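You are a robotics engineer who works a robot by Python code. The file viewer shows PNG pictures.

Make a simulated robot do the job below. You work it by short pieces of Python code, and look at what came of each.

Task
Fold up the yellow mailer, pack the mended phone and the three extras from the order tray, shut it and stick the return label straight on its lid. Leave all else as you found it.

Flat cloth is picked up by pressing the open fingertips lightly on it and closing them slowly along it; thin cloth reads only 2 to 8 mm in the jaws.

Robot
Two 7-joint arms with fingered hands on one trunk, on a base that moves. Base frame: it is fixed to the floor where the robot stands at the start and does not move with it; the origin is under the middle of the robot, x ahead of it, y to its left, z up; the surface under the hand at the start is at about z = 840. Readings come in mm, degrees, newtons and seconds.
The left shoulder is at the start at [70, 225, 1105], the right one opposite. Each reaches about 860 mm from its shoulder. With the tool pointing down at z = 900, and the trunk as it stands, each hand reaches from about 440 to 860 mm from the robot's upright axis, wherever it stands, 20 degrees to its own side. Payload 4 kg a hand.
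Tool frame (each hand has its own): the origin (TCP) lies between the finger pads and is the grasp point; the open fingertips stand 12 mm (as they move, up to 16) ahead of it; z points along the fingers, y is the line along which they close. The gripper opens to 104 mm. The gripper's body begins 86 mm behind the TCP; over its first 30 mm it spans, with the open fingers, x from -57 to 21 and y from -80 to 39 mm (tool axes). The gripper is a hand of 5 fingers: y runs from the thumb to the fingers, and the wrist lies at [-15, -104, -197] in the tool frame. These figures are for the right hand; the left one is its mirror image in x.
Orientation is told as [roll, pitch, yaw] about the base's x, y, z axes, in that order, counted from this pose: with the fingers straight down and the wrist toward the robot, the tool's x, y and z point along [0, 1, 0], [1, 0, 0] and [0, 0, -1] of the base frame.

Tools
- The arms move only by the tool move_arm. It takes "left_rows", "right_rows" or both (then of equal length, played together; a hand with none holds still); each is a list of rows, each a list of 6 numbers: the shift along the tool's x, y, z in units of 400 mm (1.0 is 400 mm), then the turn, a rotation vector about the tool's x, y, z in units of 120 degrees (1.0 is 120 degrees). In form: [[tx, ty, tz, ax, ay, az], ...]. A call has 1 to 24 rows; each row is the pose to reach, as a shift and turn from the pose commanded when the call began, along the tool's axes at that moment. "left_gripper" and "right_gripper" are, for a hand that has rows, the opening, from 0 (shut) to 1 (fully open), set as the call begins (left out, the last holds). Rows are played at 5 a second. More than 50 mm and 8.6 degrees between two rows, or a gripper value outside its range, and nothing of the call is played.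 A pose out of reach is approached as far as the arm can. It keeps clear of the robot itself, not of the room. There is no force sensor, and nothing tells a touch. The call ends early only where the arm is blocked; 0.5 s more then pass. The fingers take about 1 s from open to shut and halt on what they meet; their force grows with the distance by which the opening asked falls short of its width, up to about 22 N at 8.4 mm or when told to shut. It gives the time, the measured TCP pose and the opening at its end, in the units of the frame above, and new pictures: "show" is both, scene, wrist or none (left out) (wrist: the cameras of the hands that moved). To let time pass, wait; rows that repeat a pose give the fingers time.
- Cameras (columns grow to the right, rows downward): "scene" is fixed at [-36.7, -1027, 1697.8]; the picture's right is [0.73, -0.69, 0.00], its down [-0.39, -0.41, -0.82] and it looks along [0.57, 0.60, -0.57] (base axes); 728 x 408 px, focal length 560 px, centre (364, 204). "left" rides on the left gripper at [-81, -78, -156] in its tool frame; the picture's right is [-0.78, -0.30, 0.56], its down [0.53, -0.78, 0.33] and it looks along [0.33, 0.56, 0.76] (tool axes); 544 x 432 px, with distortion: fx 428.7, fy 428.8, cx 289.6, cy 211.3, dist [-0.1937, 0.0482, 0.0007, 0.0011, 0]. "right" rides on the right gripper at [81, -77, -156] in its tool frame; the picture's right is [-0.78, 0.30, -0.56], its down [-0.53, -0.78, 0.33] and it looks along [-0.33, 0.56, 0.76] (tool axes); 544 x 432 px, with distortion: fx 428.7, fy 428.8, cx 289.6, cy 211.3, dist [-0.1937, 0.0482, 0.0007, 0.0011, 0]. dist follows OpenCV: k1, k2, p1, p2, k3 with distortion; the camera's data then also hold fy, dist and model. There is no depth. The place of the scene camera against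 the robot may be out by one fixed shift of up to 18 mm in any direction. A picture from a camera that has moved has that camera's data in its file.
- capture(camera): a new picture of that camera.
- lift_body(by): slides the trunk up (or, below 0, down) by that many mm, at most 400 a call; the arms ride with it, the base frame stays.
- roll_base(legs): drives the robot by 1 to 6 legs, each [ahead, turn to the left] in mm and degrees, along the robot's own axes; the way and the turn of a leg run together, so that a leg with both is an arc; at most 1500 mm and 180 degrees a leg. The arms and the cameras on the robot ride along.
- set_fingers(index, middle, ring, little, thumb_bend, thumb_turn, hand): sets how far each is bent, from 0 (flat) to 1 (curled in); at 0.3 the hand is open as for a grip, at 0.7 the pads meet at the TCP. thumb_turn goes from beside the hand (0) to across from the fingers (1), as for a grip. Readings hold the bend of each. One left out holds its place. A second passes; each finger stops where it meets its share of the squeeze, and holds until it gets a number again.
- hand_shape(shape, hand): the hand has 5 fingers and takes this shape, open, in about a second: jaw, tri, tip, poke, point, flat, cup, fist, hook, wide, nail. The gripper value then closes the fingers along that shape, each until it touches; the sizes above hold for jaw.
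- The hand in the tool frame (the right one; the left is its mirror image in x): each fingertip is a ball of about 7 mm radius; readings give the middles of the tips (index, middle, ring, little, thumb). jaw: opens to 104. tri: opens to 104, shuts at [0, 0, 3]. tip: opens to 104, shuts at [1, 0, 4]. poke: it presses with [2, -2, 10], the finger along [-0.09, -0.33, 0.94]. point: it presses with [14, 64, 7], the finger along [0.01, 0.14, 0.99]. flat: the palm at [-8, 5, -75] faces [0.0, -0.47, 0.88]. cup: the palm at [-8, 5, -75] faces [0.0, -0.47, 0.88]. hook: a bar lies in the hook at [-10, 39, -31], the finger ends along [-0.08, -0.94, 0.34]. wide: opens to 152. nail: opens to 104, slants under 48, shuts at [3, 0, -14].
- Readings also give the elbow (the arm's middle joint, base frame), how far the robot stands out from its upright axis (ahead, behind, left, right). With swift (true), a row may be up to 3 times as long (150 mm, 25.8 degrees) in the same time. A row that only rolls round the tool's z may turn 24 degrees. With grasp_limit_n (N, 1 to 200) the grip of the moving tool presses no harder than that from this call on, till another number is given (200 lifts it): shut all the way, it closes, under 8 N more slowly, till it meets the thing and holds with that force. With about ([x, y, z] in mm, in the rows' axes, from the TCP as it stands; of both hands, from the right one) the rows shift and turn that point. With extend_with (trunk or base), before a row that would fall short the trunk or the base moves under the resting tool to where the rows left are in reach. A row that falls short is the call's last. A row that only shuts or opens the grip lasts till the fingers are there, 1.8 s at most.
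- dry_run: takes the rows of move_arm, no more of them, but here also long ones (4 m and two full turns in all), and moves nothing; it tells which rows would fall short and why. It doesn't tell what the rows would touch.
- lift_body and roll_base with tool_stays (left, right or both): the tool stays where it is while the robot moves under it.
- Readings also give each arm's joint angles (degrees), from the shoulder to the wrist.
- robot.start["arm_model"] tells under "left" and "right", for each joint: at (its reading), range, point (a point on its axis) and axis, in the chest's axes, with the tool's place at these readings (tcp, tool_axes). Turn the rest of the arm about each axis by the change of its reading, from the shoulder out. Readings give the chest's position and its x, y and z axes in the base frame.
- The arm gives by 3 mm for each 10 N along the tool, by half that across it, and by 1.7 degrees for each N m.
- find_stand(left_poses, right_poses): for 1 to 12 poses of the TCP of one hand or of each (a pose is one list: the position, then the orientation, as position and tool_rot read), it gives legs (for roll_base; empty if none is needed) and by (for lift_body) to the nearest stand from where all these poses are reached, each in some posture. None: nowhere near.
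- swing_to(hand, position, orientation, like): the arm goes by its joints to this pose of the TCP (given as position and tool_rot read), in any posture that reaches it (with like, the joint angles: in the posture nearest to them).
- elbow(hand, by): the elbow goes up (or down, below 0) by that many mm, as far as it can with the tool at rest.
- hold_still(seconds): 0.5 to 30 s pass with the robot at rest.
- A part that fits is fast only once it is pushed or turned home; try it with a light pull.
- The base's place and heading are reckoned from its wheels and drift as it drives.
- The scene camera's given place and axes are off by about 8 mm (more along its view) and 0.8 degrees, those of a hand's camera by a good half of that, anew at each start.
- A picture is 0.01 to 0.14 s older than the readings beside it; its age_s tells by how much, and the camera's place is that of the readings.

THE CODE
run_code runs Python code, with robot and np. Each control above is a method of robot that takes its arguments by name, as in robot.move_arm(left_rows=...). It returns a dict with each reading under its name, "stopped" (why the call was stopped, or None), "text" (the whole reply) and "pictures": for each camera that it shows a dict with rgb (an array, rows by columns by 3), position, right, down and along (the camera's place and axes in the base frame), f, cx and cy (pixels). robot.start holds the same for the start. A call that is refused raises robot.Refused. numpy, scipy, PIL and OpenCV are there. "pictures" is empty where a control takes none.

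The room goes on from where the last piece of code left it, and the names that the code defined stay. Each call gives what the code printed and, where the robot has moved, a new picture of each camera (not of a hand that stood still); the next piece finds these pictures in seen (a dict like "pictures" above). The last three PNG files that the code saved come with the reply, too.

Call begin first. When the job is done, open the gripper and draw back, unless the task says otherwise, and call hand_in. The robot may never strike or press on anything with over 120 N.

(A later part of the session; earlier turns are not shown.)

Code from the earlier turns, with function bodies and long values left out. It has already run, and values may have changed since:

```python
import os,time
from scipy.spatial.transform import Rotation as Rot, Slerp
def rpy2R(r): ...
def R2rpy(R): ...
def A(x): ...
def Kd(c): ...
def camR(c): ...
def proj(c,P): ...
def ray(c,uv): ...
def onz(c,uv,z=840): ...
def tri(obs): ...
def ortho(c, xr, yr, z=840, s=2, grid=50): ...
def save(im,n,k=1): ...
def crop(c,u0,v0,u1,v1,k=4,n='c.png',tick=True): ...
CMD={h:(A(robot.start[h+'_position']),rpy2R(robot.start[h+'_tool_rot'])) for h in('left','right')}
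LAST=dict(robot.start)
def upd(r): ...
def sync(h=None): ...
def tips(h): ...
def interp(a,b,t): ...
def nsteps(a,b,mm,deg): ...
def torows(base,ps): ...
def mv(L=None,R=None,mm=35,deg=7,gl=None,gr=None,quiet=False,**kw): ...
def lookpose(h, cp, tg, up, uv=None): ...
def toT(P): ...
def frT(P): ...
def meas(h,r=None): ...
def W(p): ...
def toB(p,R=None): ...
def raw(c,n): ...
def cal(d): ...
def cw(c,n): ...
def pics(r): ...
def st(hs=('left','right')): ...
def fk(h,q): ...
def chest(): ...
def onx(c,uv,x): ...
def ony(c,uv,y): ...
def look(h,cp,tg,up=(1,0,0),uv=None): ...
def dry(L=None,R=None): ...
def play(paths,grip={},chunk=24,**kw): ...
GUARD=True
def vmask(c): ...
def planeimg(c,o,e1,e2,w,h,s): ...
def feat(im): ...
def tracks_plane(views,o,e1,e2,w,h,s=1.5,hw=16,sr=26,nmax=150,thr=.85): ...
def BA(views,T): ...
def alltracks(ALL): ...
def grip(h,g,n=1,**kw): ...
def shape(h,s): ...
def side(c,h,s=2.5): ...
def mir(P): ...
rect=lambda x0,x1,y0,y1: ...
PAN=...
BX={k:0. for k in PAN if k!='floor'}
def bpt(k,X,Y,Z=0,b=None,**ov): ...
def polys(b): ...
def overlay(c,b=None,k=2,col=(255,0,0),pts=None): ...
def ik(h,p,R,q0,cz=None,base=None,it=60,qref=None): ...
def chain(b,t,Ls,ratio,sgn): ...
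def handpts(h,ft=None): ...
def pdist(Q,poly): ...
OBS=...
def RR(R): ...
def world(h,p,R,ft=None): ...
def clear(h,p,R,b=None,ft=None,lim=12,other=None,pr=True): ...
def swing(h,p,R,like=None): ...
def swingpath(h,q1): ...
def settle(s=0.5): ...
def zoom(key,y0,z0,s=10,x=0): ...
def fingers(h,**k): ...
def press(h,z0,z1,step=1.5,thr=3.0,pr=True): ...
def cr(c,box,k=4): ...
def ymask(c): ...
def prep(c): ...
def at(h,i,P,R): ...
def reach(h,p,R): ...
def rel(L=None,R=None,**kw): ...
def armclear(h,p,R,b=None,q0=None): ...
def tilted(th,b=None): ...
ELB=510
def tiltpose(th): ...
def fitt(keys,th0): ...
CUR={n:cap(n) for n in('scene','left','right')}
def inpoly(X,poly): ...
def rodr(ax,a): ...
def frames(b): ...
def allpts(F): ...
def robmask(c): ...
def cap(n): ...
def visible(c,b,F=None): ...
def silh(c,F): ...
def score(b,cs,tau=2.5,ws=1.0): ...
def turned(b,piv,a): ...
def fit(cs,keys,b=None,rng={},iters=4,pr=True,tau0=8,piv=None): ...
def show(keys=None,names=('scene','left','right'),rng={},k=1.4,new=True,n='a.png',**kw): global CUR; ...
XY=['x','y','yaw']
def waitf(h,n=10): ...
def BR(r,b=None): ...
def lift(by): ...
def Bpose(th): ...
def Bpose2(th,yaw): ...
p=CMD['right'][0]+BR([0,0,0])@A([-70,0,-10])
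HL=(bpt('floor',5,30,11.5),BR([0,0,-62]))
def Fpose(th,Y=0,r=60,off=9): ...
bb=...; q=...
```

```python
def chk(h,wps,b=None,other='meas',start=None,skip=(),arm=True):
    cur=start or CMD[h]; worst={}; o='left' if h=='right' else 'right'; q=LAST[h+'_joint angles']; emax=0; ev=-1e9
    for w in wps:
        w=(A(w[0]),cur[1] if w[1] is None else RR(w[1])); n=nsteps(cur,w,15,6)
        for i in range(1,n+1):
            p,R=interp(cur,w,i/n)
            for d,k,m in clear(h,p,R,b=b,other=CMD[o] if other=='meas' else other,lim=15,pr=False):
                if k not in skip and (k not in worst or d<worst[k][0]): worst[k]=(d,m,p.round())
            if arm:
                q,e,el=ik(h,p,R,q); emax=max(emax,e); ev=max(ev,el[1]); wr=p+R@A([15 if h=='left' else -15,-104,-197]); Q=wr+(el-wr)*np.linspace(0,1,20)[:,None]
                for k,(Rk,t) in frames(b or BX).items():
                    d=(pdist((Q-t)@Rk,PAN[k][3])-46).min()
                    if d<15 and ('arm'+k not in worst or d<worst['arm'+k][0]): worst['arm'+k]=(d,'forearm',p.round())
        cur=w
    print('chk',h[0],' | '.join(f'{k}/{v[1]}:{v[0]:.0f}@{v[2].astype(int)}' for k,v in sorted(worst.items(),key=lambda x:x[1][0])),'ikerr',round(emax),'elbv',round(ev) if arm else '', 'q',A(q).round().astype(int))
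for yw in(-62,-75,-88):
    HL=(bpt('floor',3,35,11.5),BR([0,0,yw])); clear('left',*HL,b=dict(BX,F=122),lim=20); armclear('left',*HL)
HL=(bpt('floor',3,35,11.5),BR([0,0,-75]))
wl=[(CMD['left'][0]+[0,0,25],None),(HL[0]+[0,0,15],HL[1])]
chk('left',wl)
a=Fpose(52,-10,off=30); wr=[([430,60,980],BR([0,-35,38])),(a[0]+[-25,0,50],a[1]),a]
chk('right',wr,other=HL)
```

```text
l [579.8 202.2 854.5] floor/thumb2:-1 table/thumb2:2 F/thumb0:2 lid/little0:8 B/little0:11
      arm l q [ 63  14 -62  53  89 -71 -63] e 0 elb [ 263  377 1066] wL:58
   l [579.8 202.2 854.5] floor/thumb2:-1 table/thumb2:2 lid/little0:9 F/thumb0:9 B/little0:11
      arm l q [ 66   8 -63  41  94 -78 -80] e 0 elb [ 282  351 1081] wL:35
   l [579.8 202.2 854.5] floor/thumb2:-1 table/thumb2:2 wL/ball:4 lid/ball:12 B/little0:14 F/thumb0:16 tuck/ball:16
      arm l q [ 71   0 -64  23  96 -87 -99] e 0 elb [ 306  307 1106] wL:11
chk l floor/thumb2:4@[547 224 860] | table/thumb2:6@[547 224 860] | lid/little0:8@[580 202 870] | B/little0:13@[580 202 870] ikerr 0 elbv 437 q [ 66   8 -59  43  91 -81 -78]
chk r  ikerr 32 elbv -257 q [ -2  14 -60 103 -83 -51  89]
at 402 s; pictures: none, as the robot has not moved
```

```python
mv(L=wl,mm=12,deg=5); press('left',855,843,step=2,thr=7.5)
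for w0 in (([430,60,980],BR([0,-35,38])),([470,20,960],BR([0,-30,40])),([440,0,930],BR([0,-30,50]))):
    wr=[w0,(a[0]+[-22,-10,15],a[1]),a]; chk('right',wr)
r=dry(R=wr)
```

```text
L [579.3 202.6 868.4] [ -0.   -0.4 -86.4] w 9.9 err [-0.6  0.4 -1.1] [-0.4 -0.   0.2] q [ 65   8 -58  44  89 -81 -78] elb [ 279.  356. 1074.]
855.0:-0.1 853.0:2.3 851.0:3.3 849.0:6.5 847.0:8.3 
L [580.6 198.4 855.3] [  0.3  -0.5 -86.4] w 11.2 err [ 0.7 -3.8  8.3] [-0.5 -0.3  0.2] q [ 64   7 -57  42  89 -80 -80] elb [ 281.  349. 1072.]
chk r F/index2:13@[394 125 873] ikerr 32 elbv -256 q [ -3  14 -59 103 -83 -50  88]
chk r F/index2:1@[401 120 863] | eFR/ring0:14@[414 102 881] ikerr 20 elbv -262 q [ 15  20 -80 103 -72 -69  93]
chk r F/index2:0@[400 102 866] | eFR/ring0:13@[409  79 880] ikerr 26 elbv -238 q [-11   8 -49 103 -91 -40  88]
right hand would fall short: row 1 (row 1: joint 4 at its end (1 is at the shoulder); short by 144.0 mm and 24.0 degrees; another posture of the arm reaches the last pose; with extend_with the robot looks for a place from which the rows are in reach)
at 413 s; pictures: scene, left
```

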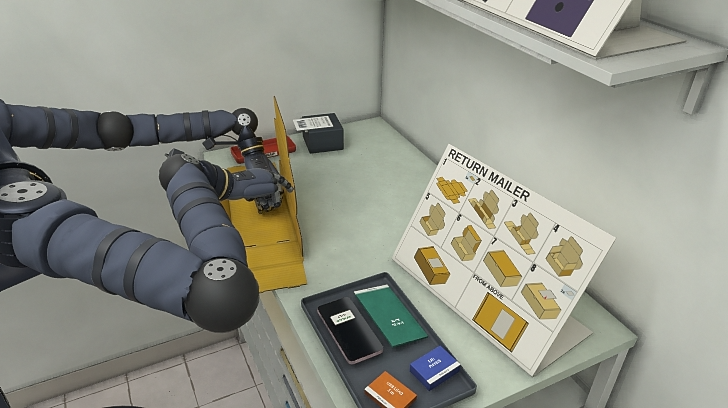

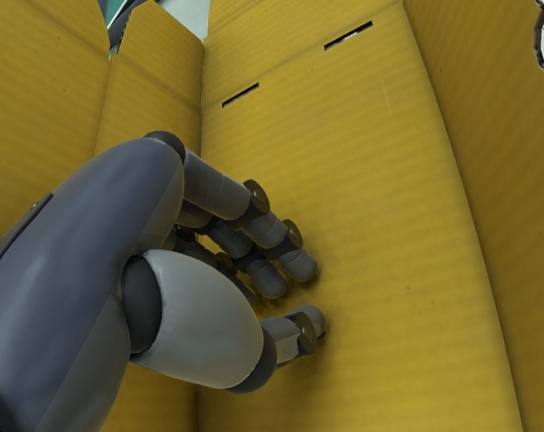

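```python
def dry(L=None,R=None):
    a={}
    for h,t in(('left',L),('right',R)):
        if t is not None:
            t=t if isinstance(t,list) else [t]; cur=CMD[h]; ps=[]
            for p,r in t: cur=(A(p),cur[1] if r is None else RR(r)); ps.append(cur)
            a[h+'_rows']=torows(CMD[h],ps)
    r=robot.dry_run(**a); print('dry:',' '.join(l for l in r['text'].split('\n') if 'fingertips at' not in l)); return 'every row' in r['text']
wr=[([480,-120,950],[0,-22,18]),([370,-90,870],[0,-35,27]),([350,20,845],BR([0,-48,38])),([365,130,838],a[1]),a]
chk('right',wr); dry(R=wr); print(a[0])
```

```text
chk r  ikerr 24 elbv -199 q [ -21   -3  -36  103 -105  -25   91]
dry: right hand would fall short: row 1, 2, 3, 4 (row 1: joint 4 at its end (1 is at the shoulder); short by 85.0 mm and 3.0 degrees; another posture of the arm reaches the last pose; with extend_with the robot looks for a place from which the rows are in reach)
[404.1 156.8 822. ]
at 413 s; pictures: scene
```

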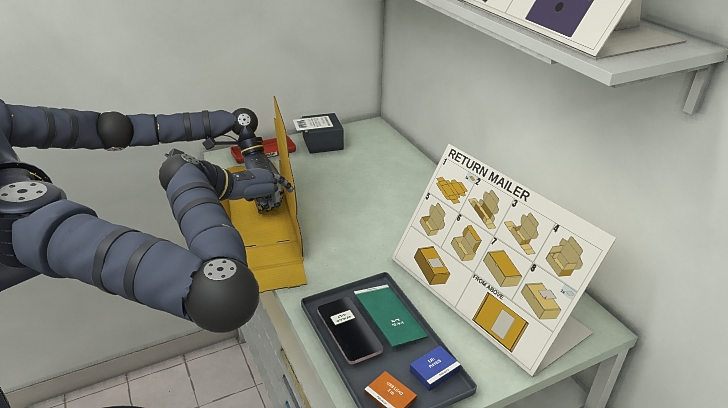

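```python
settle(); st(); 
r=robot.dry_run(right_rows=[[0]*6]); print(r['text'])
cp,cR=chest(); x,Rm,pts,_=fk('right',LAST['right_joint angles']); print(cp+pts@cR.T, np.linalg.norm(pts[5]-pts[1]))
```

```text
L [578.4 200.5 856.1] [  0.3  -0.4 -86.4] w 6.4 err [-1.5 -1.7  9.1] [-0.4 -0.3  0.2] q [ 64   7 -57  42  89 -80 -80] elb [ 283.  350. 1073.]
R [ 520.5  -88.9 1044. ] [  0.1 -19.7  10.7] w 96.0 err [20.5  1.1  4. ] [ 0.   0.3 -4.3] q [ 81  69 -84 144  30 -83  84] elb [ 348. -444. 1189.]
every row is in reach
right fingertips at the last pose, as now bent (base frame): [[534.0, -230.0, 1065.0], [447.0, -245.0, 1096.0], [441.0, -260.0, 1100.0], [438.0, -272.0, 1103.0], [495.0, -223.0, 1080.0]]
[[ 110.  -129.9 1206.4]
 [ 130.5 -196.8 1206.3]
 [ 190.7 -275.3 1200.9]
 [ 346.9 -446.1 1187.7]
 [ 364.8 -346.4 1188.8]
 [ 360.4 -135.8 1193.7]
 [ 405.6 -127.  1163.4]] 238.19260095596724
at 413 s; pictures: scene, left
```

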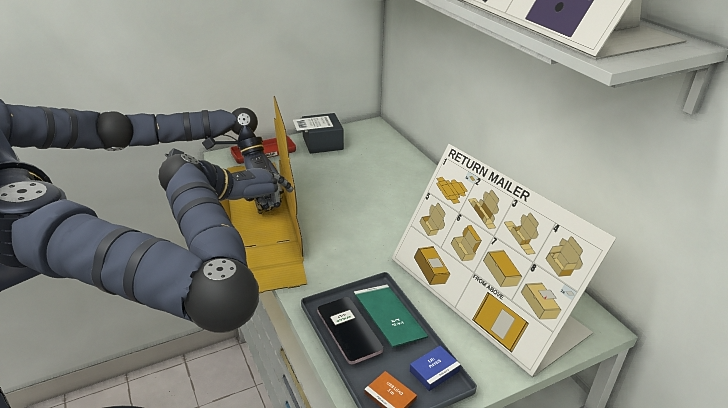

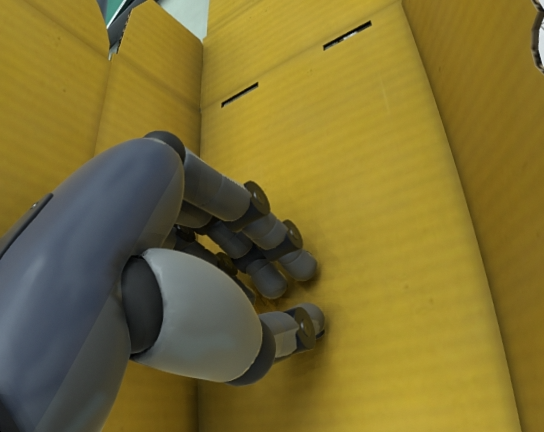

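```python
sync('right')
def play(paths,grip={},chunk=24,**kw):
    n=len(next(iter(paths.values()))); i=0; r=None
    while i<n:
        m=min(chunk,n-i)
        if 'left' in paths:
            ev=W(LAST['left_elbow'])[1]; stp=max(np.linalg.norm(paths['left'][i][0]-CMD['left'][0]),4*np.degrees(Rot.from_matrix(paths['left'][i][1]@CMD['left'][1].T).magnitude()),4)
            m=min(m,max(1,int((ELB+20-ev)/(0.6*stp)))) if GUARD else m
        for h,ps in paths.items():
            for j in range(m):
                if np.degrees(Rot.from_matrix(CMD[h][1].T@ps[i+j][1]).magnitude())>110: m=max(1,j);break
        a={h+'_rows':torows(CMD[h],ps[i:i+m]) for h,ps in paths.items()}
        if i==0:
            for h,g in grip.items(): a[h+'_gripper']=g
        k2=dict(kw)
        if i+m<n: k2.pop('show',None)
        e0=W(LAST['left_elbow'])[1]
        r=upd(robot.move_arm(**a,**k2))
        for h,ps in paths.items(): CMD[h]=ps[i+m-1]
        if r['stopped'] or 'short' in r['text']:
            print('STOPPED/SHORT:',r['stopped'],[l for l in r['text'].split('\n') if 'short' in l]); st()
            for h in paths: sync(h)
            raise RuntimeError('stopped')
        e1=W(LAST['left_elbow'])[1]
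        if 'left' in paths and e1>ELB and e1>e0+1: st(); raise RuntimeError('left elbow near wall')
        i+=m
    return r
wr=[([540,-80,980],[0,-15,15]),([480,-90,925],[0,-22,20]),([400,-70,880],[0,-30,30]),([365,0,850],BR([0,-42,42])),([365,130,835],a[1]),a]
chk('right',wr); ok=dry(R=wr)
```

```text
chk r eFR/index2:4@[377 -23 860] ikerr 5 elbv -244 q [ 29  20 -97 103 -62 -83  99]
dry: every row is in reach
at 413 s; pictures: scene
```

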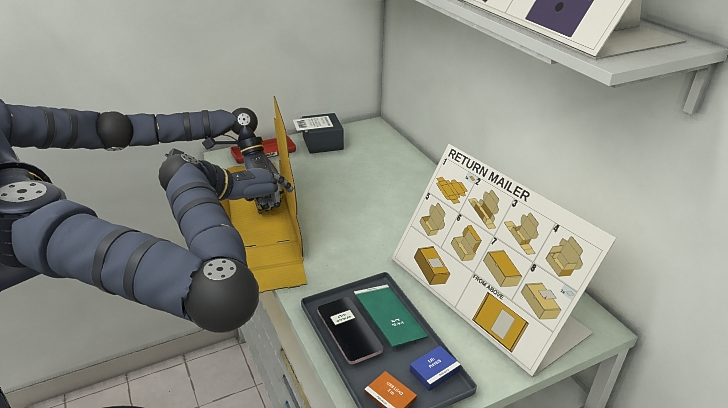

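```python
wr=[([545,-80,975],[0,-15,15]),([480,-90,920],[0,-22,20]),([385,-75,865],[0,-30,30]),([345,0,835],BR([0,-42,42])),([365,130,830],a[1]),a]
chk('right',wr)
if dry(R=wr): mv(R=wr,mm=25)
show(XY+['F','B'])
```

```text
chk r eFR/index2:14@[368 -43 852] ikerr 3 elbv -239 q [ 32  20 -99 103 -61 -85 100]
dry: every row is in reach
R [405.3 155.8 821.4] [  0.3 -51.5  26.4] w 96.0 err [ 1.1 -1.  -0.6] [0.2 0.1 0.3] q [  32   20 -100  103  -60  -85  101] elb [ 320. -240.  940.]
fit {'x': 570.1, 'y': 168.7, 'yaw': -12.0, 'F': 53.2, 'B': 92.3}
at 419 s; pictures: scene, right, a.png
```

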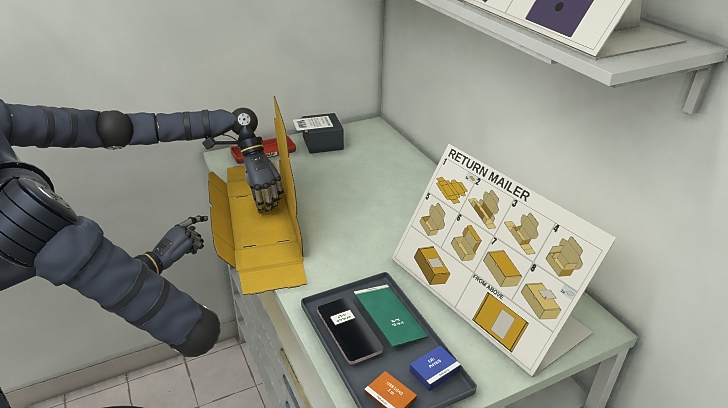

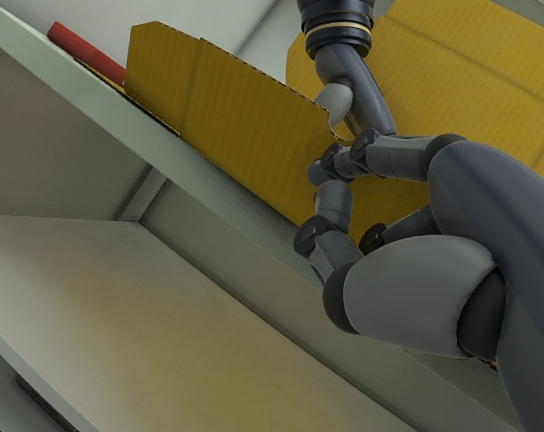

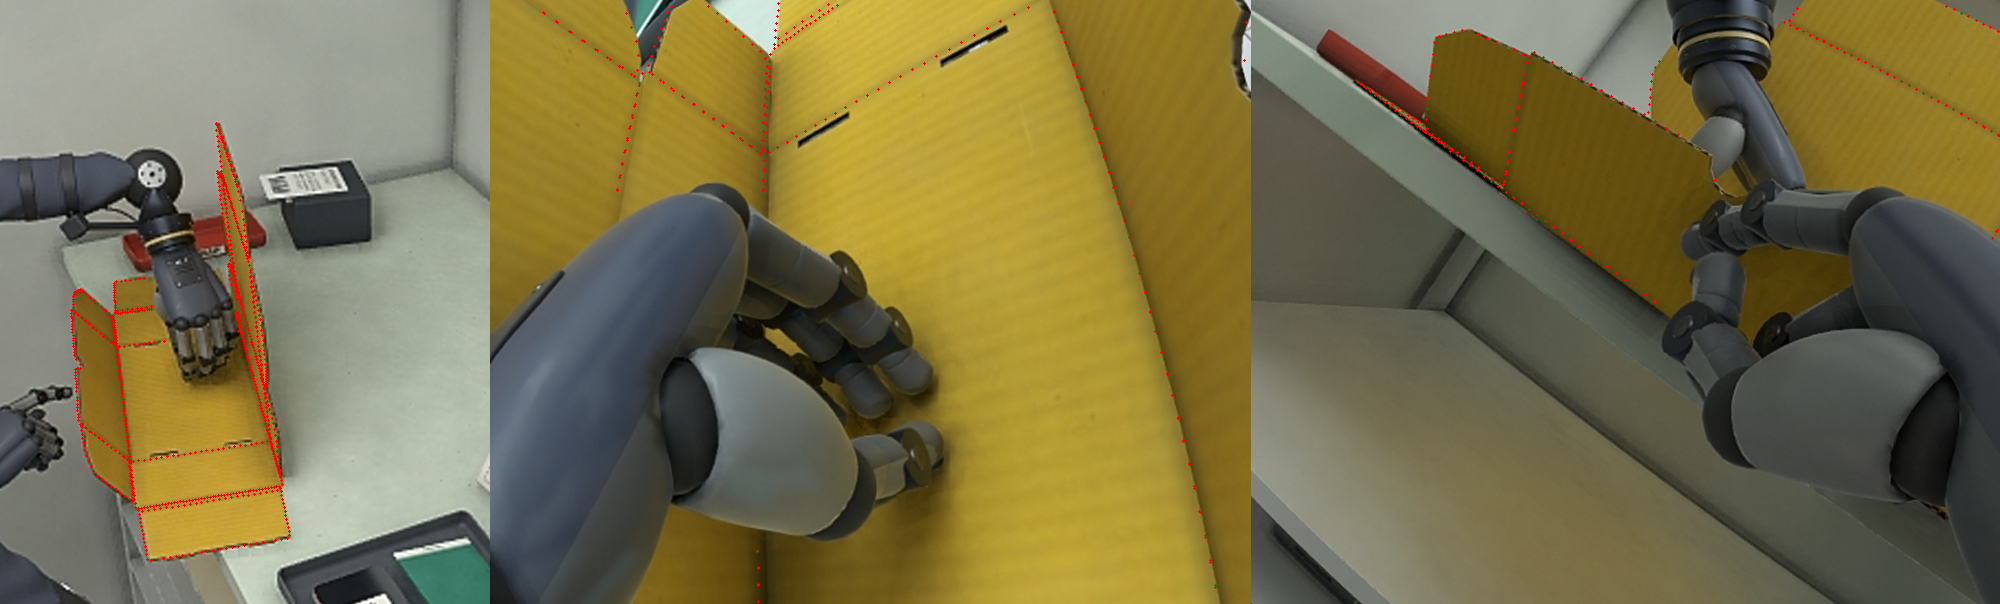

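```python
mv(R=[Fpose(52,25,58,off=25),Fpose(52,25,58)],mm=10,quiet=True)
mv(R=[Fpose(t,25,58) for t in np.arange(55,120.1,5)],mm=6); settle(1)
BX['F']=117; show(XY+['F'],rng={'F':(100,126)},n='b.png')
mv(R=[Fpose(t,25,58) for t in np.arange(115,69,-5)],mm=8); settle(1)
BX['F']=87; show(XY+['F'],rng={'F':(70,100)})
```

```text
R [476.8 169.6 865.2] [  0.2 -32.3  26.6] w 0.0 err [-1.6  0.7  1.1] [ 0.4 -0.4  0.7] q [ 43  22 -86 111 -24 -78  84] elb [ 369. -236.  981.]
fit {'x': 568.1, 'y': 169.0, 'yaw': -11.7, 'F': 116.6}
R [439.2 182.8 848.7] [  0.1 -47.4  26.4] w 0.0 err [ 1.1 -0.7  0.1] [ 0.2 -0.3  0.2] q [ 37  18 -94 105 -50 -81  95] elb [ 340. -222.  952.]
fit {'x': 569.6, 'y': 170.8, 'yaw': -12.0, 'F': 80.9}
at 429 s; pictures: scene, right, b.png, a.png
```

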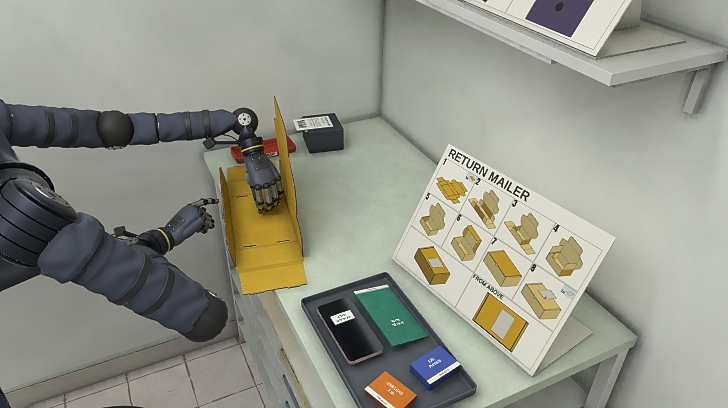

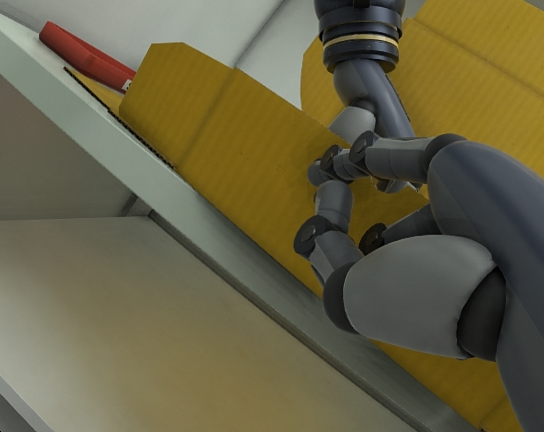

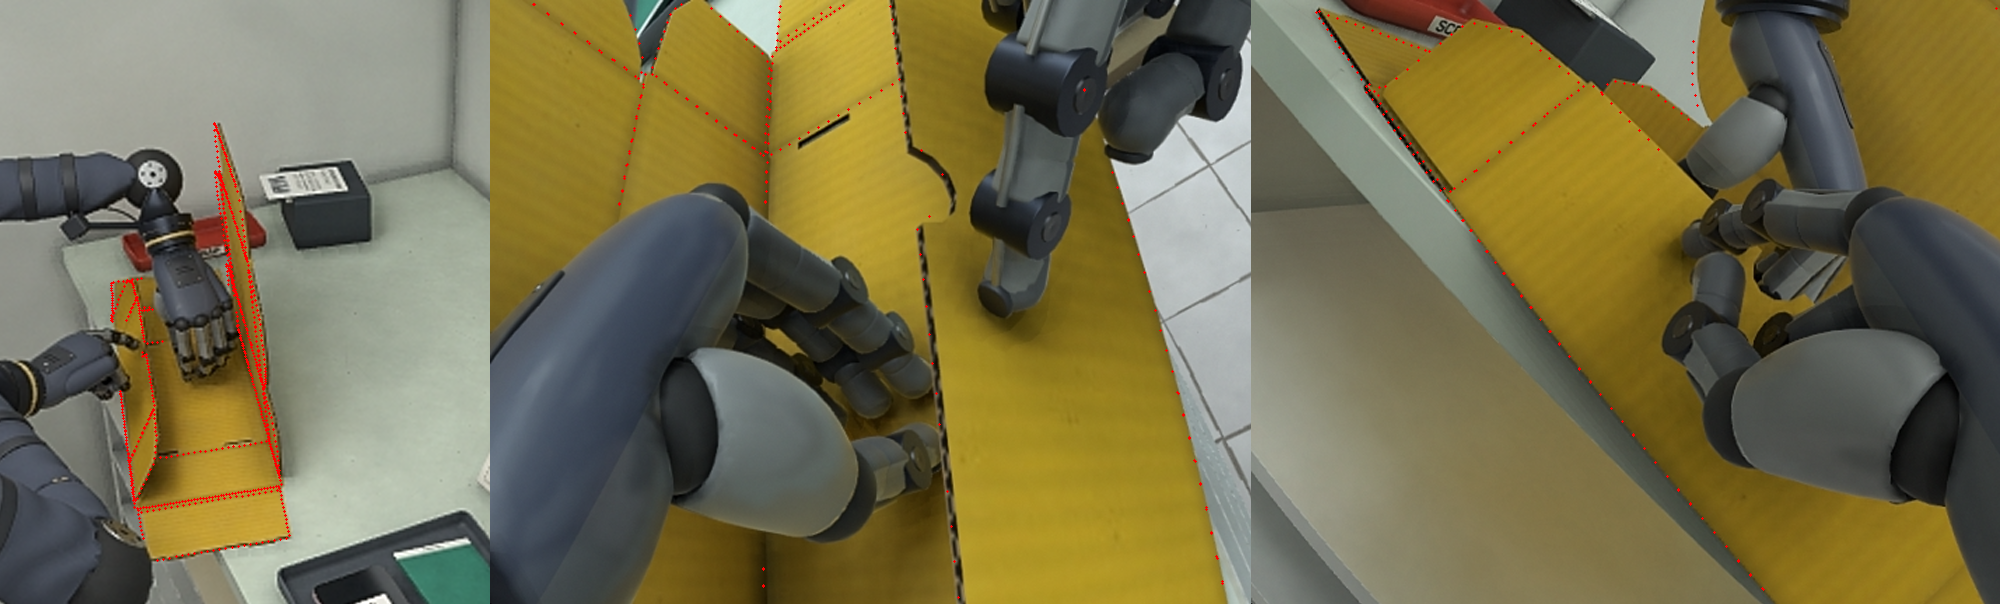

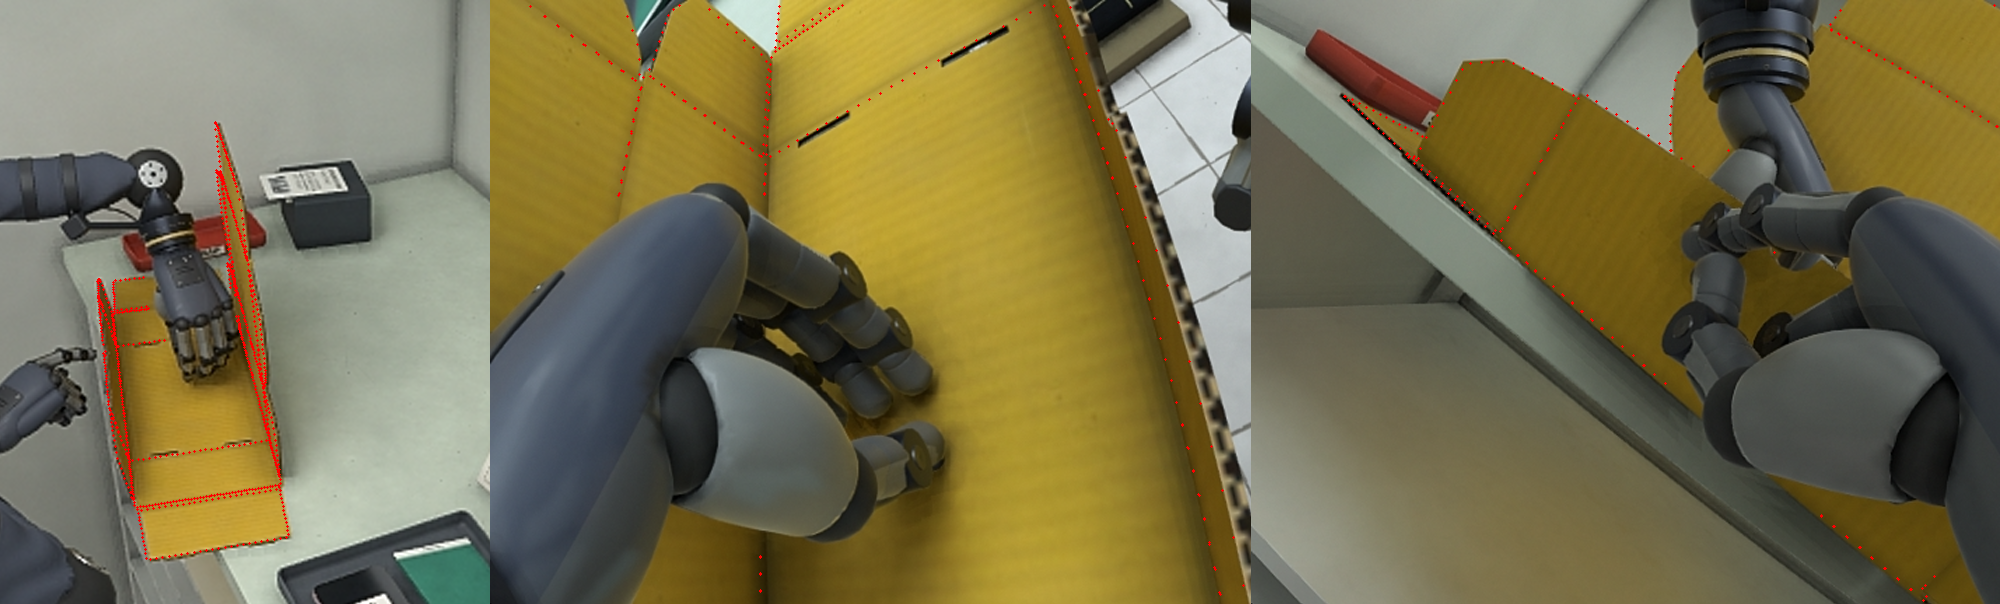

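```python
BX.update(x=570.1,y=168.7,yaw=-12.0)
mv(R=[Fpose(t,25,58) for t in list(np.arange(75,125.1,5))+[128]],mm=6); settle(1)
mv(R=[Fpose(t,25,58) for t in np.arange(125,69,-5)],mm=8); settle(1)
BX['F']=89; show(XY+['F','B'],rng={'F':(80,100)})
```

```text
R [482.9 167.6 864.1] [  0.  -30.6  26.7] w 0.0 err [-2.6  0.6  1.3] [ 0.3 -0.5  0.7] q [ 44  23 -85 111 -20 -77  82] elb [ 371. -236.  983.]
R [440.9 183.4 848.7] [  0.1 -47.3  26.2] w 0.0 err [ 0.7 -0.5  0.1] [ 0.2 -0.2  0.3] q [ 37  18 -94 105 -50 -81  95] elb [ 337. -222.  949.]
fit {'x': 567.9, 'y': 169.7, 'yaw': -12.0, 'F': 91.2, 'B': 91.4}
at 437 s; pictures: scene, a.png
```

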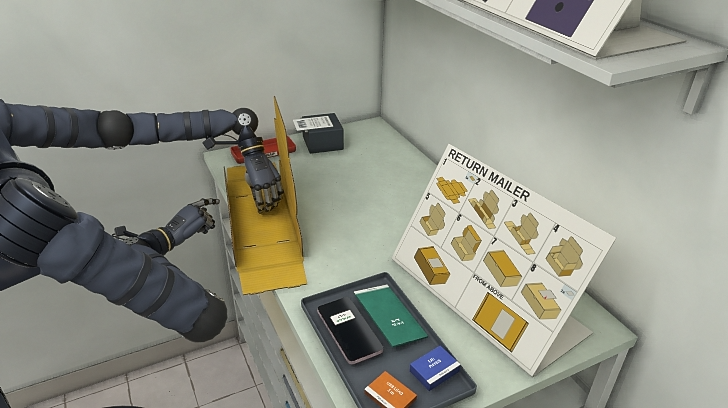

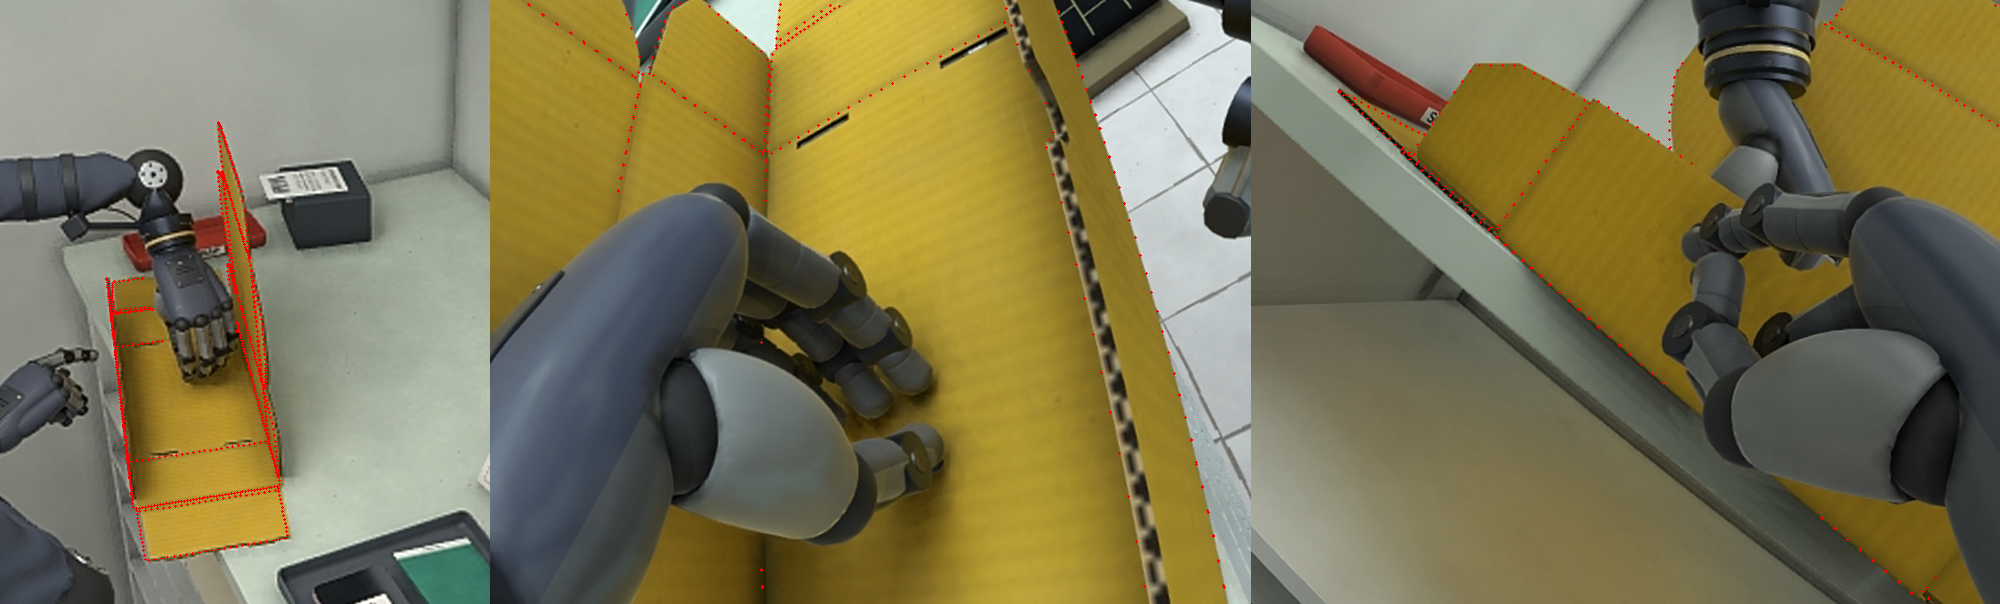

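```python
BX.update(x=569.3,y=169,yaw=-12.0,F=90.5,B=91.3)
_HP={}; _handpts=handpts
def handpts(h,ft=None):
    ft=LAST[h+'_fingertips'] if ft is None else ft; k=(h,tuple(np.round(A(ft)).ravel()))
    if k not in _HP: _HP[k]=_handpts(h,ft)
    return _HP[k]
def plan(h,idx,steps,yaws,pitches,rolls=(0,),other=None,contact=('index2',),cap_=14,wsm=0.06,pref=None,start=None,ft=None,wp=0.02):
    # steps: list of (tip position, box state, touched panels)
    P,r,n=handpts(h,ft); n=np.array(n); tip=A((ft or LAST[h+'_fingertips'])[idx]) if np.ndim(idx)==0 else A(idx)
    G=[(ro,p,y) for y in yaws for p in pitches for ro in rolls]
    Rs=A([BR([0,p,y])@rodr((0,1,0),np.radians(ro)) for ro,p,y in G]); isc=np.isin(n,contact)
    o='left' if h=='right' else 'right'
    if other is not None: Q2,r2,_=world(o,*other); Q2,r2=Q2[::3],r2[::3]
    cp,cR=chest(); sh=cp+cR@A([70,225 if h=='left' else -225,0]); C=[];D=[]
    for T,b,touch in steps:
        Q=A(T)+np.einsum('gij,nj->gni',Rs,P-tip); d=np.full(Q.shape[:2],99.); Qf=Q.reshape(-1,3)
        for k,(Rk,t) in frames(b).items():
            L=(Qf-t)@Rk; pl=A(PAN[k][3]); m=(np.abs(L[:,2])<70)&(L[:,0]>pl[:,0].min()-70)&(L[:,0]<pl[:,0].max()+70)&(L[:,1]>pl[:,1].min()-70)&(L[:,1]<pl[:,1].max()+70)
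            dd=np.full(len(Qf),200.); dd[m]=pdist(L[m],pl); dd=dd.reshape(d.shape)-r-1.3
            if k in touch: dd=dd+np.where(isc,cap_,0)+np.where(np.isin(n,[c[:-1]+'1' for c in contact]),cap_/2,0)
            d=np.minimum(d,dd)
        for k,(lo,hi) in OBS.items():
            dd=np.linalg.norm(Q-np.clip(Q,lo,hi),axis=2)-r
            if k in touch: dd=dd+np.where(isc,cap_,0)
            d=np.minimum(d,dd)
        d=d.min(1)
        if other is not None: d=np.minimum(d,(np.linalg.norm(Q[:,::3,None]-Q2,axis=3)-r[::3,None]-r2).min((1,2))-15)
        wr=A(T)+Rs@(A([15 if h=='left' else -15,-104,-197])-tip); L=np.linalg.norm(wr-sh,axis=1)
        ax=Rs@A([0,.6,.8]); bend=np.degrees(np.arccos(np.clip(((wr-sh)*ax).sum(1)/L,-1,1)))
        c=np.maximum(cap_-d,0)**2/6+np.maximum(L-615,0)+np.maximum(265-L,0)+np.maximum(bend-85,0)*.5
        if pref is not None: c=c+wp*np.abs(A(G)-A(pref)).sum(1)
        C.append(c);D.append(d)
    GG=A(G); Tm=wsm*(np.linalg.norm(GG[:,None]-GG[None],axis=2)**2)/10
    acc=C[0]+(0 if start is None else wsm*np.linalg.norm(GG-A(start),axis=1)**2/30); bp=[]
    for c in C[1:]: M=acc[:,None]+Tm; bp.append(M.argmin(0)); acc=M.min(0)+c
    i=[int(acc.argmin())]
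    for x in bp[::-1]: i.insert(0,int(x[i[0]]))
    out=[];q=LAST[h+'_joint angles']
    for j,g in enumerate(i):
        p=A(steps[j][0])-Rs[g]@tip; out.append((p,Rs[g])); q,e,el=ik(h,p,Rs[g],q)
        res=clear(h,p,Rs[g],b=steps[j][1],other=other,lim=cap_,pr=False,ft=ft)
        print(j,G[g],p.round().astype(int),' '.join(f'{k}/{m}:{d:.0f}' for d,k,m in res[:4]),'|q',q.round().astype(int),'e',round(e),el.round().astype(int))
    return out
def earsteps(k,angs,r=48,hh=54,off=8.5,b=None):
    s=1 if k[2]=='L' else -1; f=-1 if k[1]=='F' else 1; out=[]
    for a in angs:
        bb=dict(b or BX,**{k:max(a,(b or BX)[k])}); out.append((bpt(k,f*(77+hh),s*(115.5+r),-off,b=dict(bb,**{k:a})),bb,(k,)))
    return out
ANG=[-15,0,20,40,60,80,100,115,127]
t0=time.time()
PB=plan('right',0,earsteps('eBR',ANG),range(40,131,10),range(-30,21,10),(-15,0,15),other=CMD['left'],pref=(0,-5,80))
PF=plan('right',0,earsteps('eFR',ANG,b=dict(BX,eBR=90)),range(0,131,10),range(-30,21,10),(-15,0,15),other=CMD['left'],pref=(0,-5,60)); print(time.time()-t0)
```

```text
0 (15, 10, 50) [590 -55 905] eBR/index2:12 |q [ 79  57 -93  97  86 -49  24] e 0 [ 393 -394 1169]
1 (15, 10, 50) [577 -56 905] eBR/index2:0 |q [ 79  59 -93 100  85 -48  26] e 0 [ 388 -400 1170]
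2 (15, 0, 40) [553 -45 893] eBR/index2:0 |q [ 75  64 -95 114  54 -40  58] e 0 [ 366 -424 1162]
3 (15, -10, 40) [540 -35 882] eBR/index2:0 |q [ 65  66 -93 119  28 -36  75] e 0 [ 350 -435 1143]
4 (15, -20, 40) [532 -20 872] eBR/index2:0 |q [ 52  65 -86 121   1 -35  91] e 0 [ 337 -436 1112]
5 (15, -30, 40) [531  -2 862] eBR/index2:0 |q [ 40  61 -79 119 -24 -35 104] e 0 [ 324 -429 1075]
6 (15, -30, 40) [532  15 862] eBR/index2:0 |q [ 41  58 -80 118 -23 -37 102] e 0 [ 333 -417 1067]
7 (15, -30, 40) [536  27 862] eBR/index2:0 |q [ 42  56 -80 117 -21 -38 100] e 0 [ 340 -407 1062]
8 (15, -30, 40) [542  36 862] eBR/index2:0 |q [ 43  55 -81 116 -20 -38 100] e 0 [ 345 -399 1059]
0 (-15, -30, 70) [422 -20 869] eFR/index2:12 |q [  49   67 -104  136  -39  -50   84] e 0 [ 322 -445 1105]
1 (-15, -30, 60) [425 -22 869] eFR/index2:0 |q [  46   61 -103  138  -37  -65   83] e 0 [ 331 -427 1081]
2 (-15, -30, 60) [441 -26 869] eFR/index2:0 |q [  47   62 -102  136  -35  -62   84] e 0 [ 332 -430 1089]
3 (-15, -30, 60) [458 -24 869] eFR/index2:0 |q [  49   62 -101  134  -33  -60   84] e 0 [ 336 -428 1092]
4 (0, -30, 60) [474 -15 866] eFR/index2:0 |q [ 52  67 -98 128 -32 -36  97] e 0 [ 328 -445 1116]
5 (15, -30, 60) [486  -1 863] eFR/index2:0 |q [ 47  67 -88 118 -40 -13 116] e 0 [ 322 -446 1107]
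6 (15, -30, 60) [493  15 863] eFR/index2:0 |q [ 51  64 -91 116 -37 -14 113] e 0 [ 336 -434 1104]
7 (15, -30, 60) [494  28 863] eFR/index2:0 |q [ 53  62 -93 116 -34 -16 112] e 0 [ 345 -425 1103]
8 (15, -30, 60) [492  38 863] eFR/index2:0 |q [ 54  61 -94 116 -33 -18 111] e 0 [ 352 -418 1101]
6.055708408355713
at 437 s; pictures: none, as the robot has not moved
```

```python
ANG=[-12,0,20,40,60,80,100,112,121]
PB=plan('right',0,earsteps('eBR',ANG),range(40,91,5),range(-30,16,5),(0,8,15),other=CMD['left'],pref=(0,-5,60))
Yb=BR([0,0,0])@A([1,0,0]); Xb=BR([0,0,0])@A([0,1,0])
wr=[([395,150,835],None),([365,10,840],BR([0,-40,42])),([390,-80,870],[0,-30,35]),([500,-120,915],[0,-10,35]),(PB[0][0]-Yb*50,PB[0][1]),PB[0]]
chk('right',wr)
if dry(R=wr): mv(R=wr[:-1],mm=25); mv(R=wr[-1],mm=10)
show()
```

```text
0 (15, 10, 45) [583 -51 905] eBR/index2:10 |q [ 75  58 -87 100  79 -51  33] e 0 [ 388 -398 1157]
1 (15, 10, 45) [573 -52 905] eBR/index2:0 wR/palm:14 |q [ 75  59 -88 102  78 -51  35] e 0 [ 384 -403 1158]
2 (15, 5, 40) [553 -45 899] eBR/index2:0 wR/index0:12 |q [ 72  62 -89 111  63 -47  52] e 0 [ 371 -417 1155]
3 (15, -5, 40) [539 -36 888] eBR/index2:0 |q [ 65  65 -89 118  41 -40  66] e 0 [ 354 -431 1142]
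4 (15, -20, 40) [532 -20 872] eBR/index2:0 |q [ 49  65 -82 121   2 -35  88] e 0 [ 332 -437 1105]
5 (15, -30, 40) [531  -2 862] eBR/index2:0 |q [ 36  61 -75 119 -23 -35 100] e 0 [ 318 -430 1067]
6 (15, -30, 40) [532  15 862] eBR/index2:0 |q [ 37  58 -76 118 -21 -37  98] e 0 [ 326 -418 1058]
7 (15, -30, 40) [535  25 862] eBR/index2:0 |q [ 38  56 -76 117 -20 -37  97] e 0 [ 331 -410 1054]
8 (15, -30, 40) [539  32 862] eBR/index2:0 |q [ 39  55 -76 116 -19 -38  97] e 0 [ 335 -404 1052]
chk r eBR/index2:10@[578 -76 905] ikerr 0 elbv -227 q [ 80  58 -95 100  81 -48  34]
dry: every row is in reach
R [574.2 -98.3 904.1] [15.  10.  33.5] w 0.0 err [ 1.3  2.  -0.7] [0.  0.  0.5] q [ 78  65 -94 102  84 -47  27] elb [ 367. -426. 1176.]
R [586.7 -51.2 904.4] [14.8  9.9 33.4] w 0.0 err [ 3.3  0.2 -0.4] [-0.1 -0.2  0.4] q [ 83  58 -97 100  82 -48  33] elb [ 394. -398. 1173.]
at 443 s; pictures: scene, right, left, a.png
```

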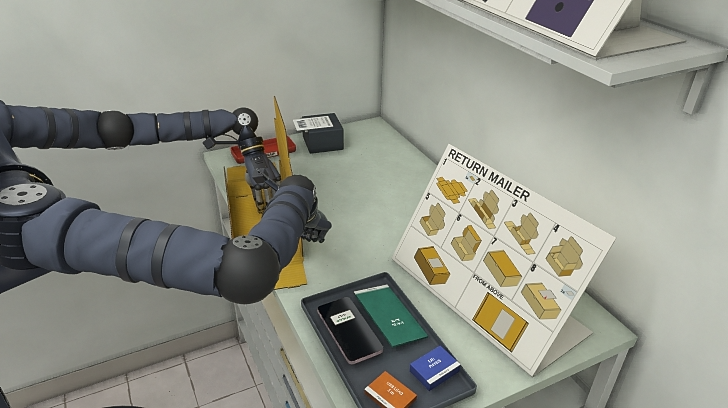

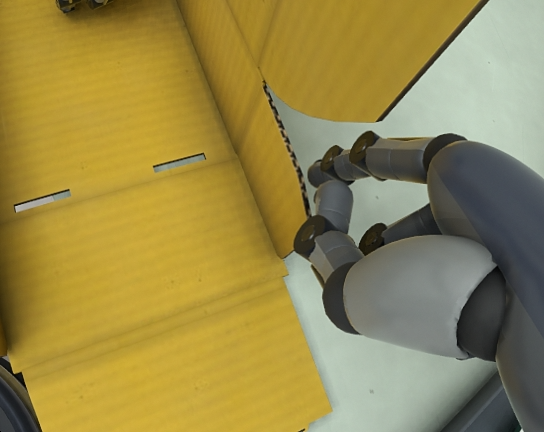

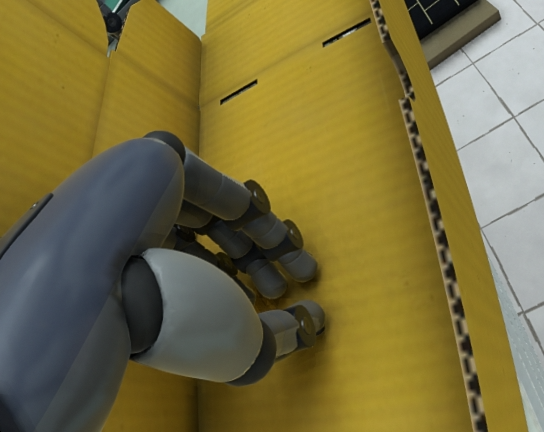

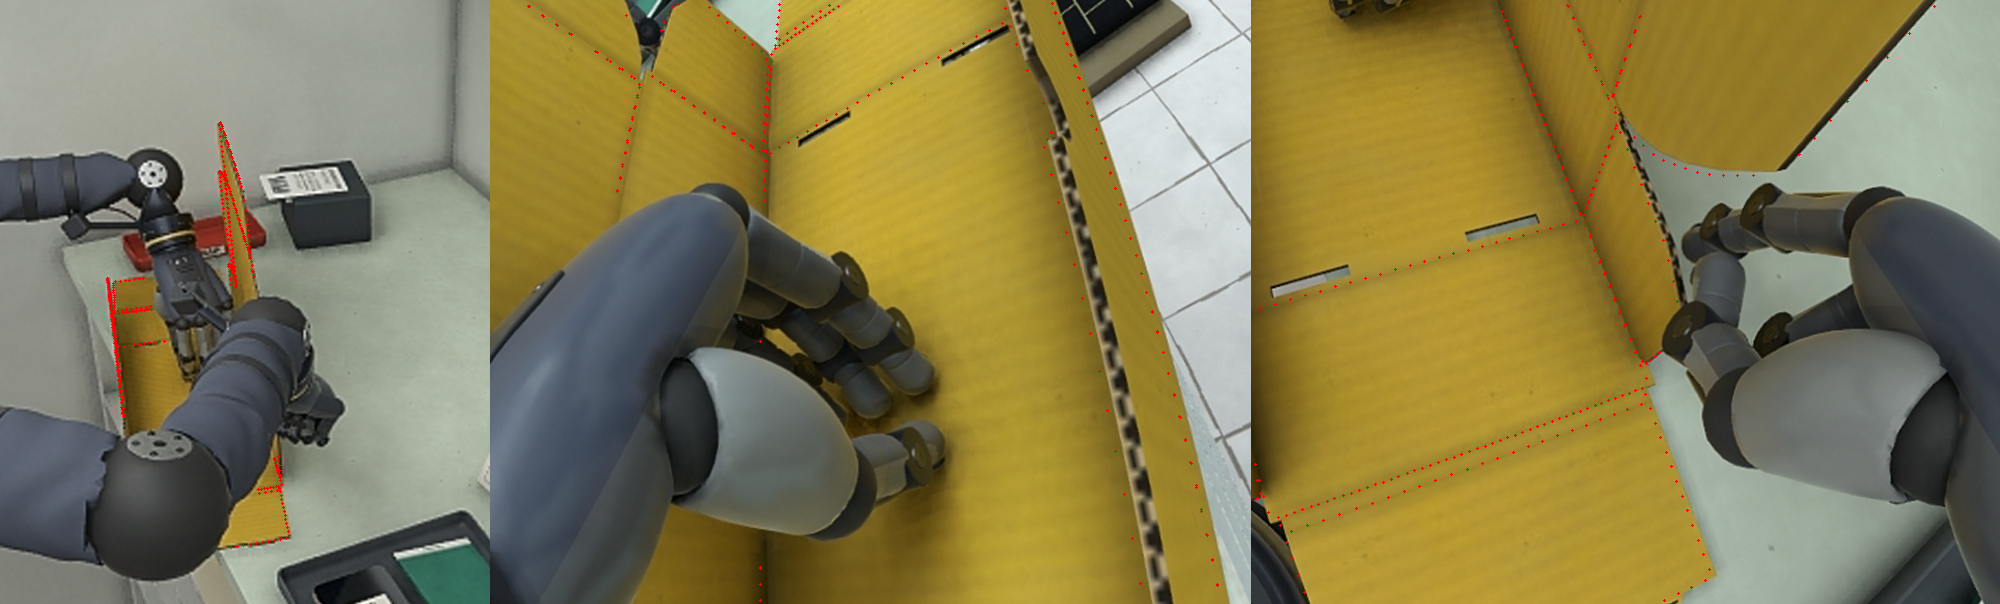

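```python
mv(R=PB[1:5],mm=6,deg=4); settle()
BX['eBR']=58; show(['eBR','B'],rng={'eBR':(30,80)})
```

```text
R [534.6 -22.7 872.3] [ 15.4 -20.3  27.1] w 96.1 err [ 2.4 -2.5  0.3] [ 0.5 -0.1 -0.8] q [ 53  65 -86 121   0 -35  92] elb [ 337. -438. 1114.]
fit {'eBR': 44.5, 'B': 98.1}
at 447 s; pictures: scene, right, a.png
```

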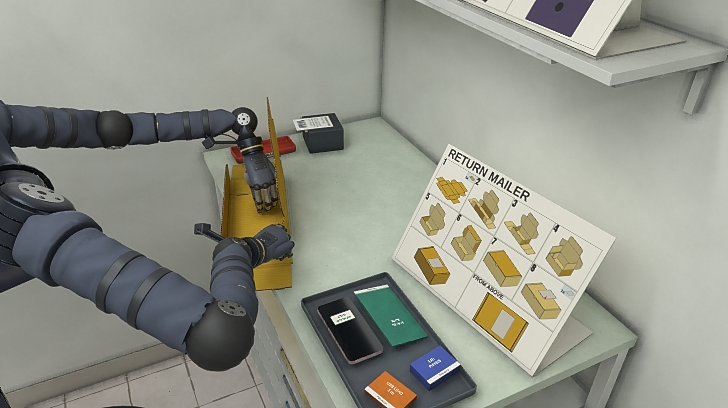

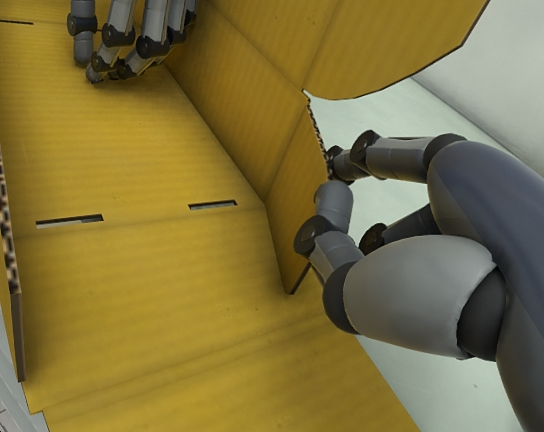

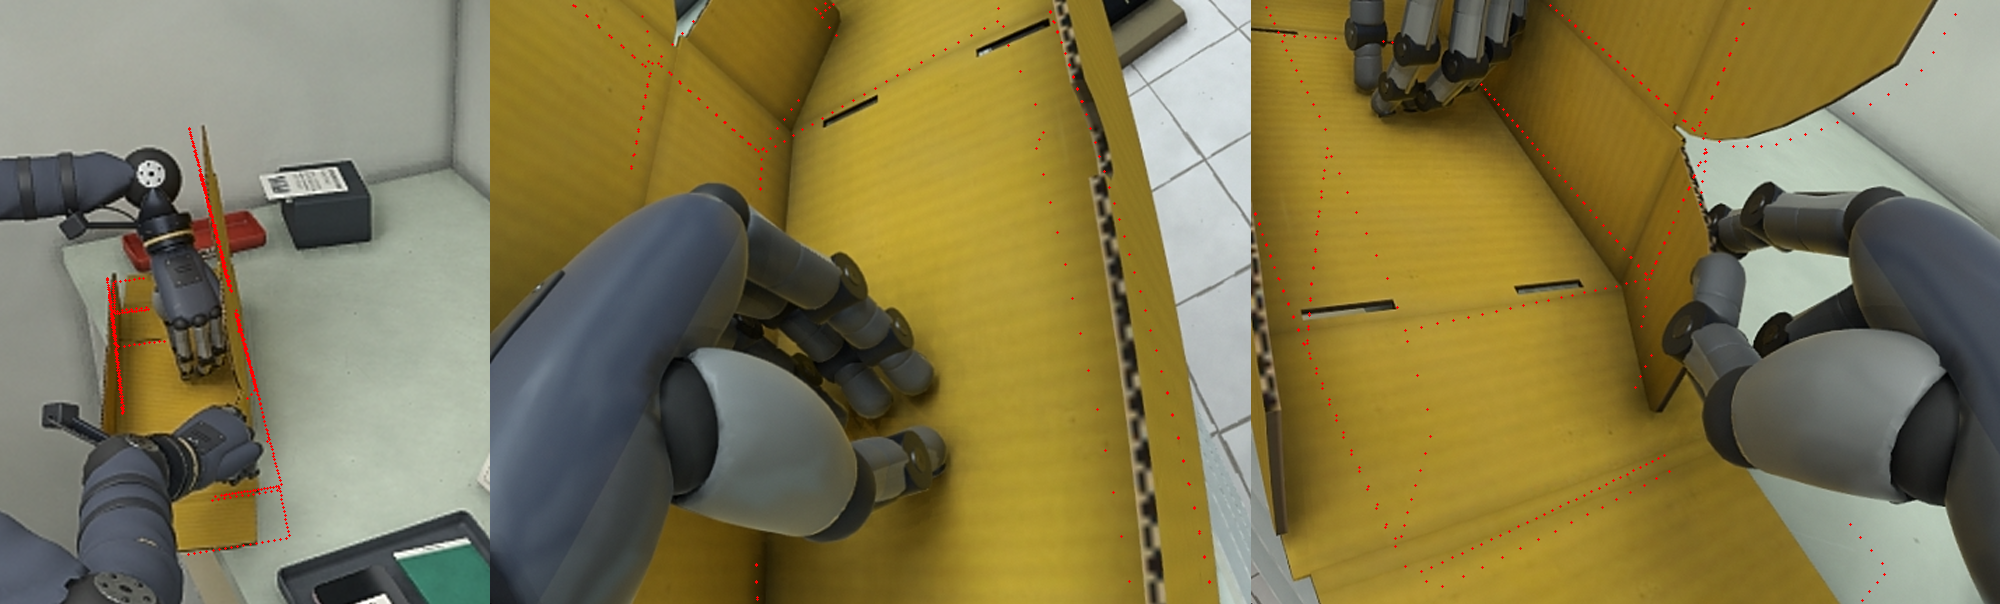

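```python
BX.update(eBR=30,B=95)
show(XY+['eBR','B','lid','F'],new=False,piv=tips('left')[0][:2],rng={'B':(88,102),'eBR':(10,70)},k=1.4)
crop(CUR['right'],200,150,400,340,k=5,n='b.png');
st()
```

```text
fit {'x': 561.1, 'y': 176.5, 'yaw': -17.3, 'eBR': 21.4, 'B': 95.5, 'lid': -1.3, 'F': 91.0}
L [577.7 202.7 856.4] [  0.2   0.4 -86.4] w 7.8 err [-2.1  0.5  9.4] [ 0.4 -0.2  0.2] q [ 65   8 -60  42  90 -80 -79] elb [ 283.  352. 1073.]
R [534.7 -22.7 872.2] [ 15.5 -20.3  27. ] w 96.1 err [ 2.5 -2.5  0.2] [ 0.6 -0.  -0.8] q [ 53  65 -86 121   0 -35  92] elb [ 337. -438. 1114.]
at 447 s; pictures: a.png, b.png
```

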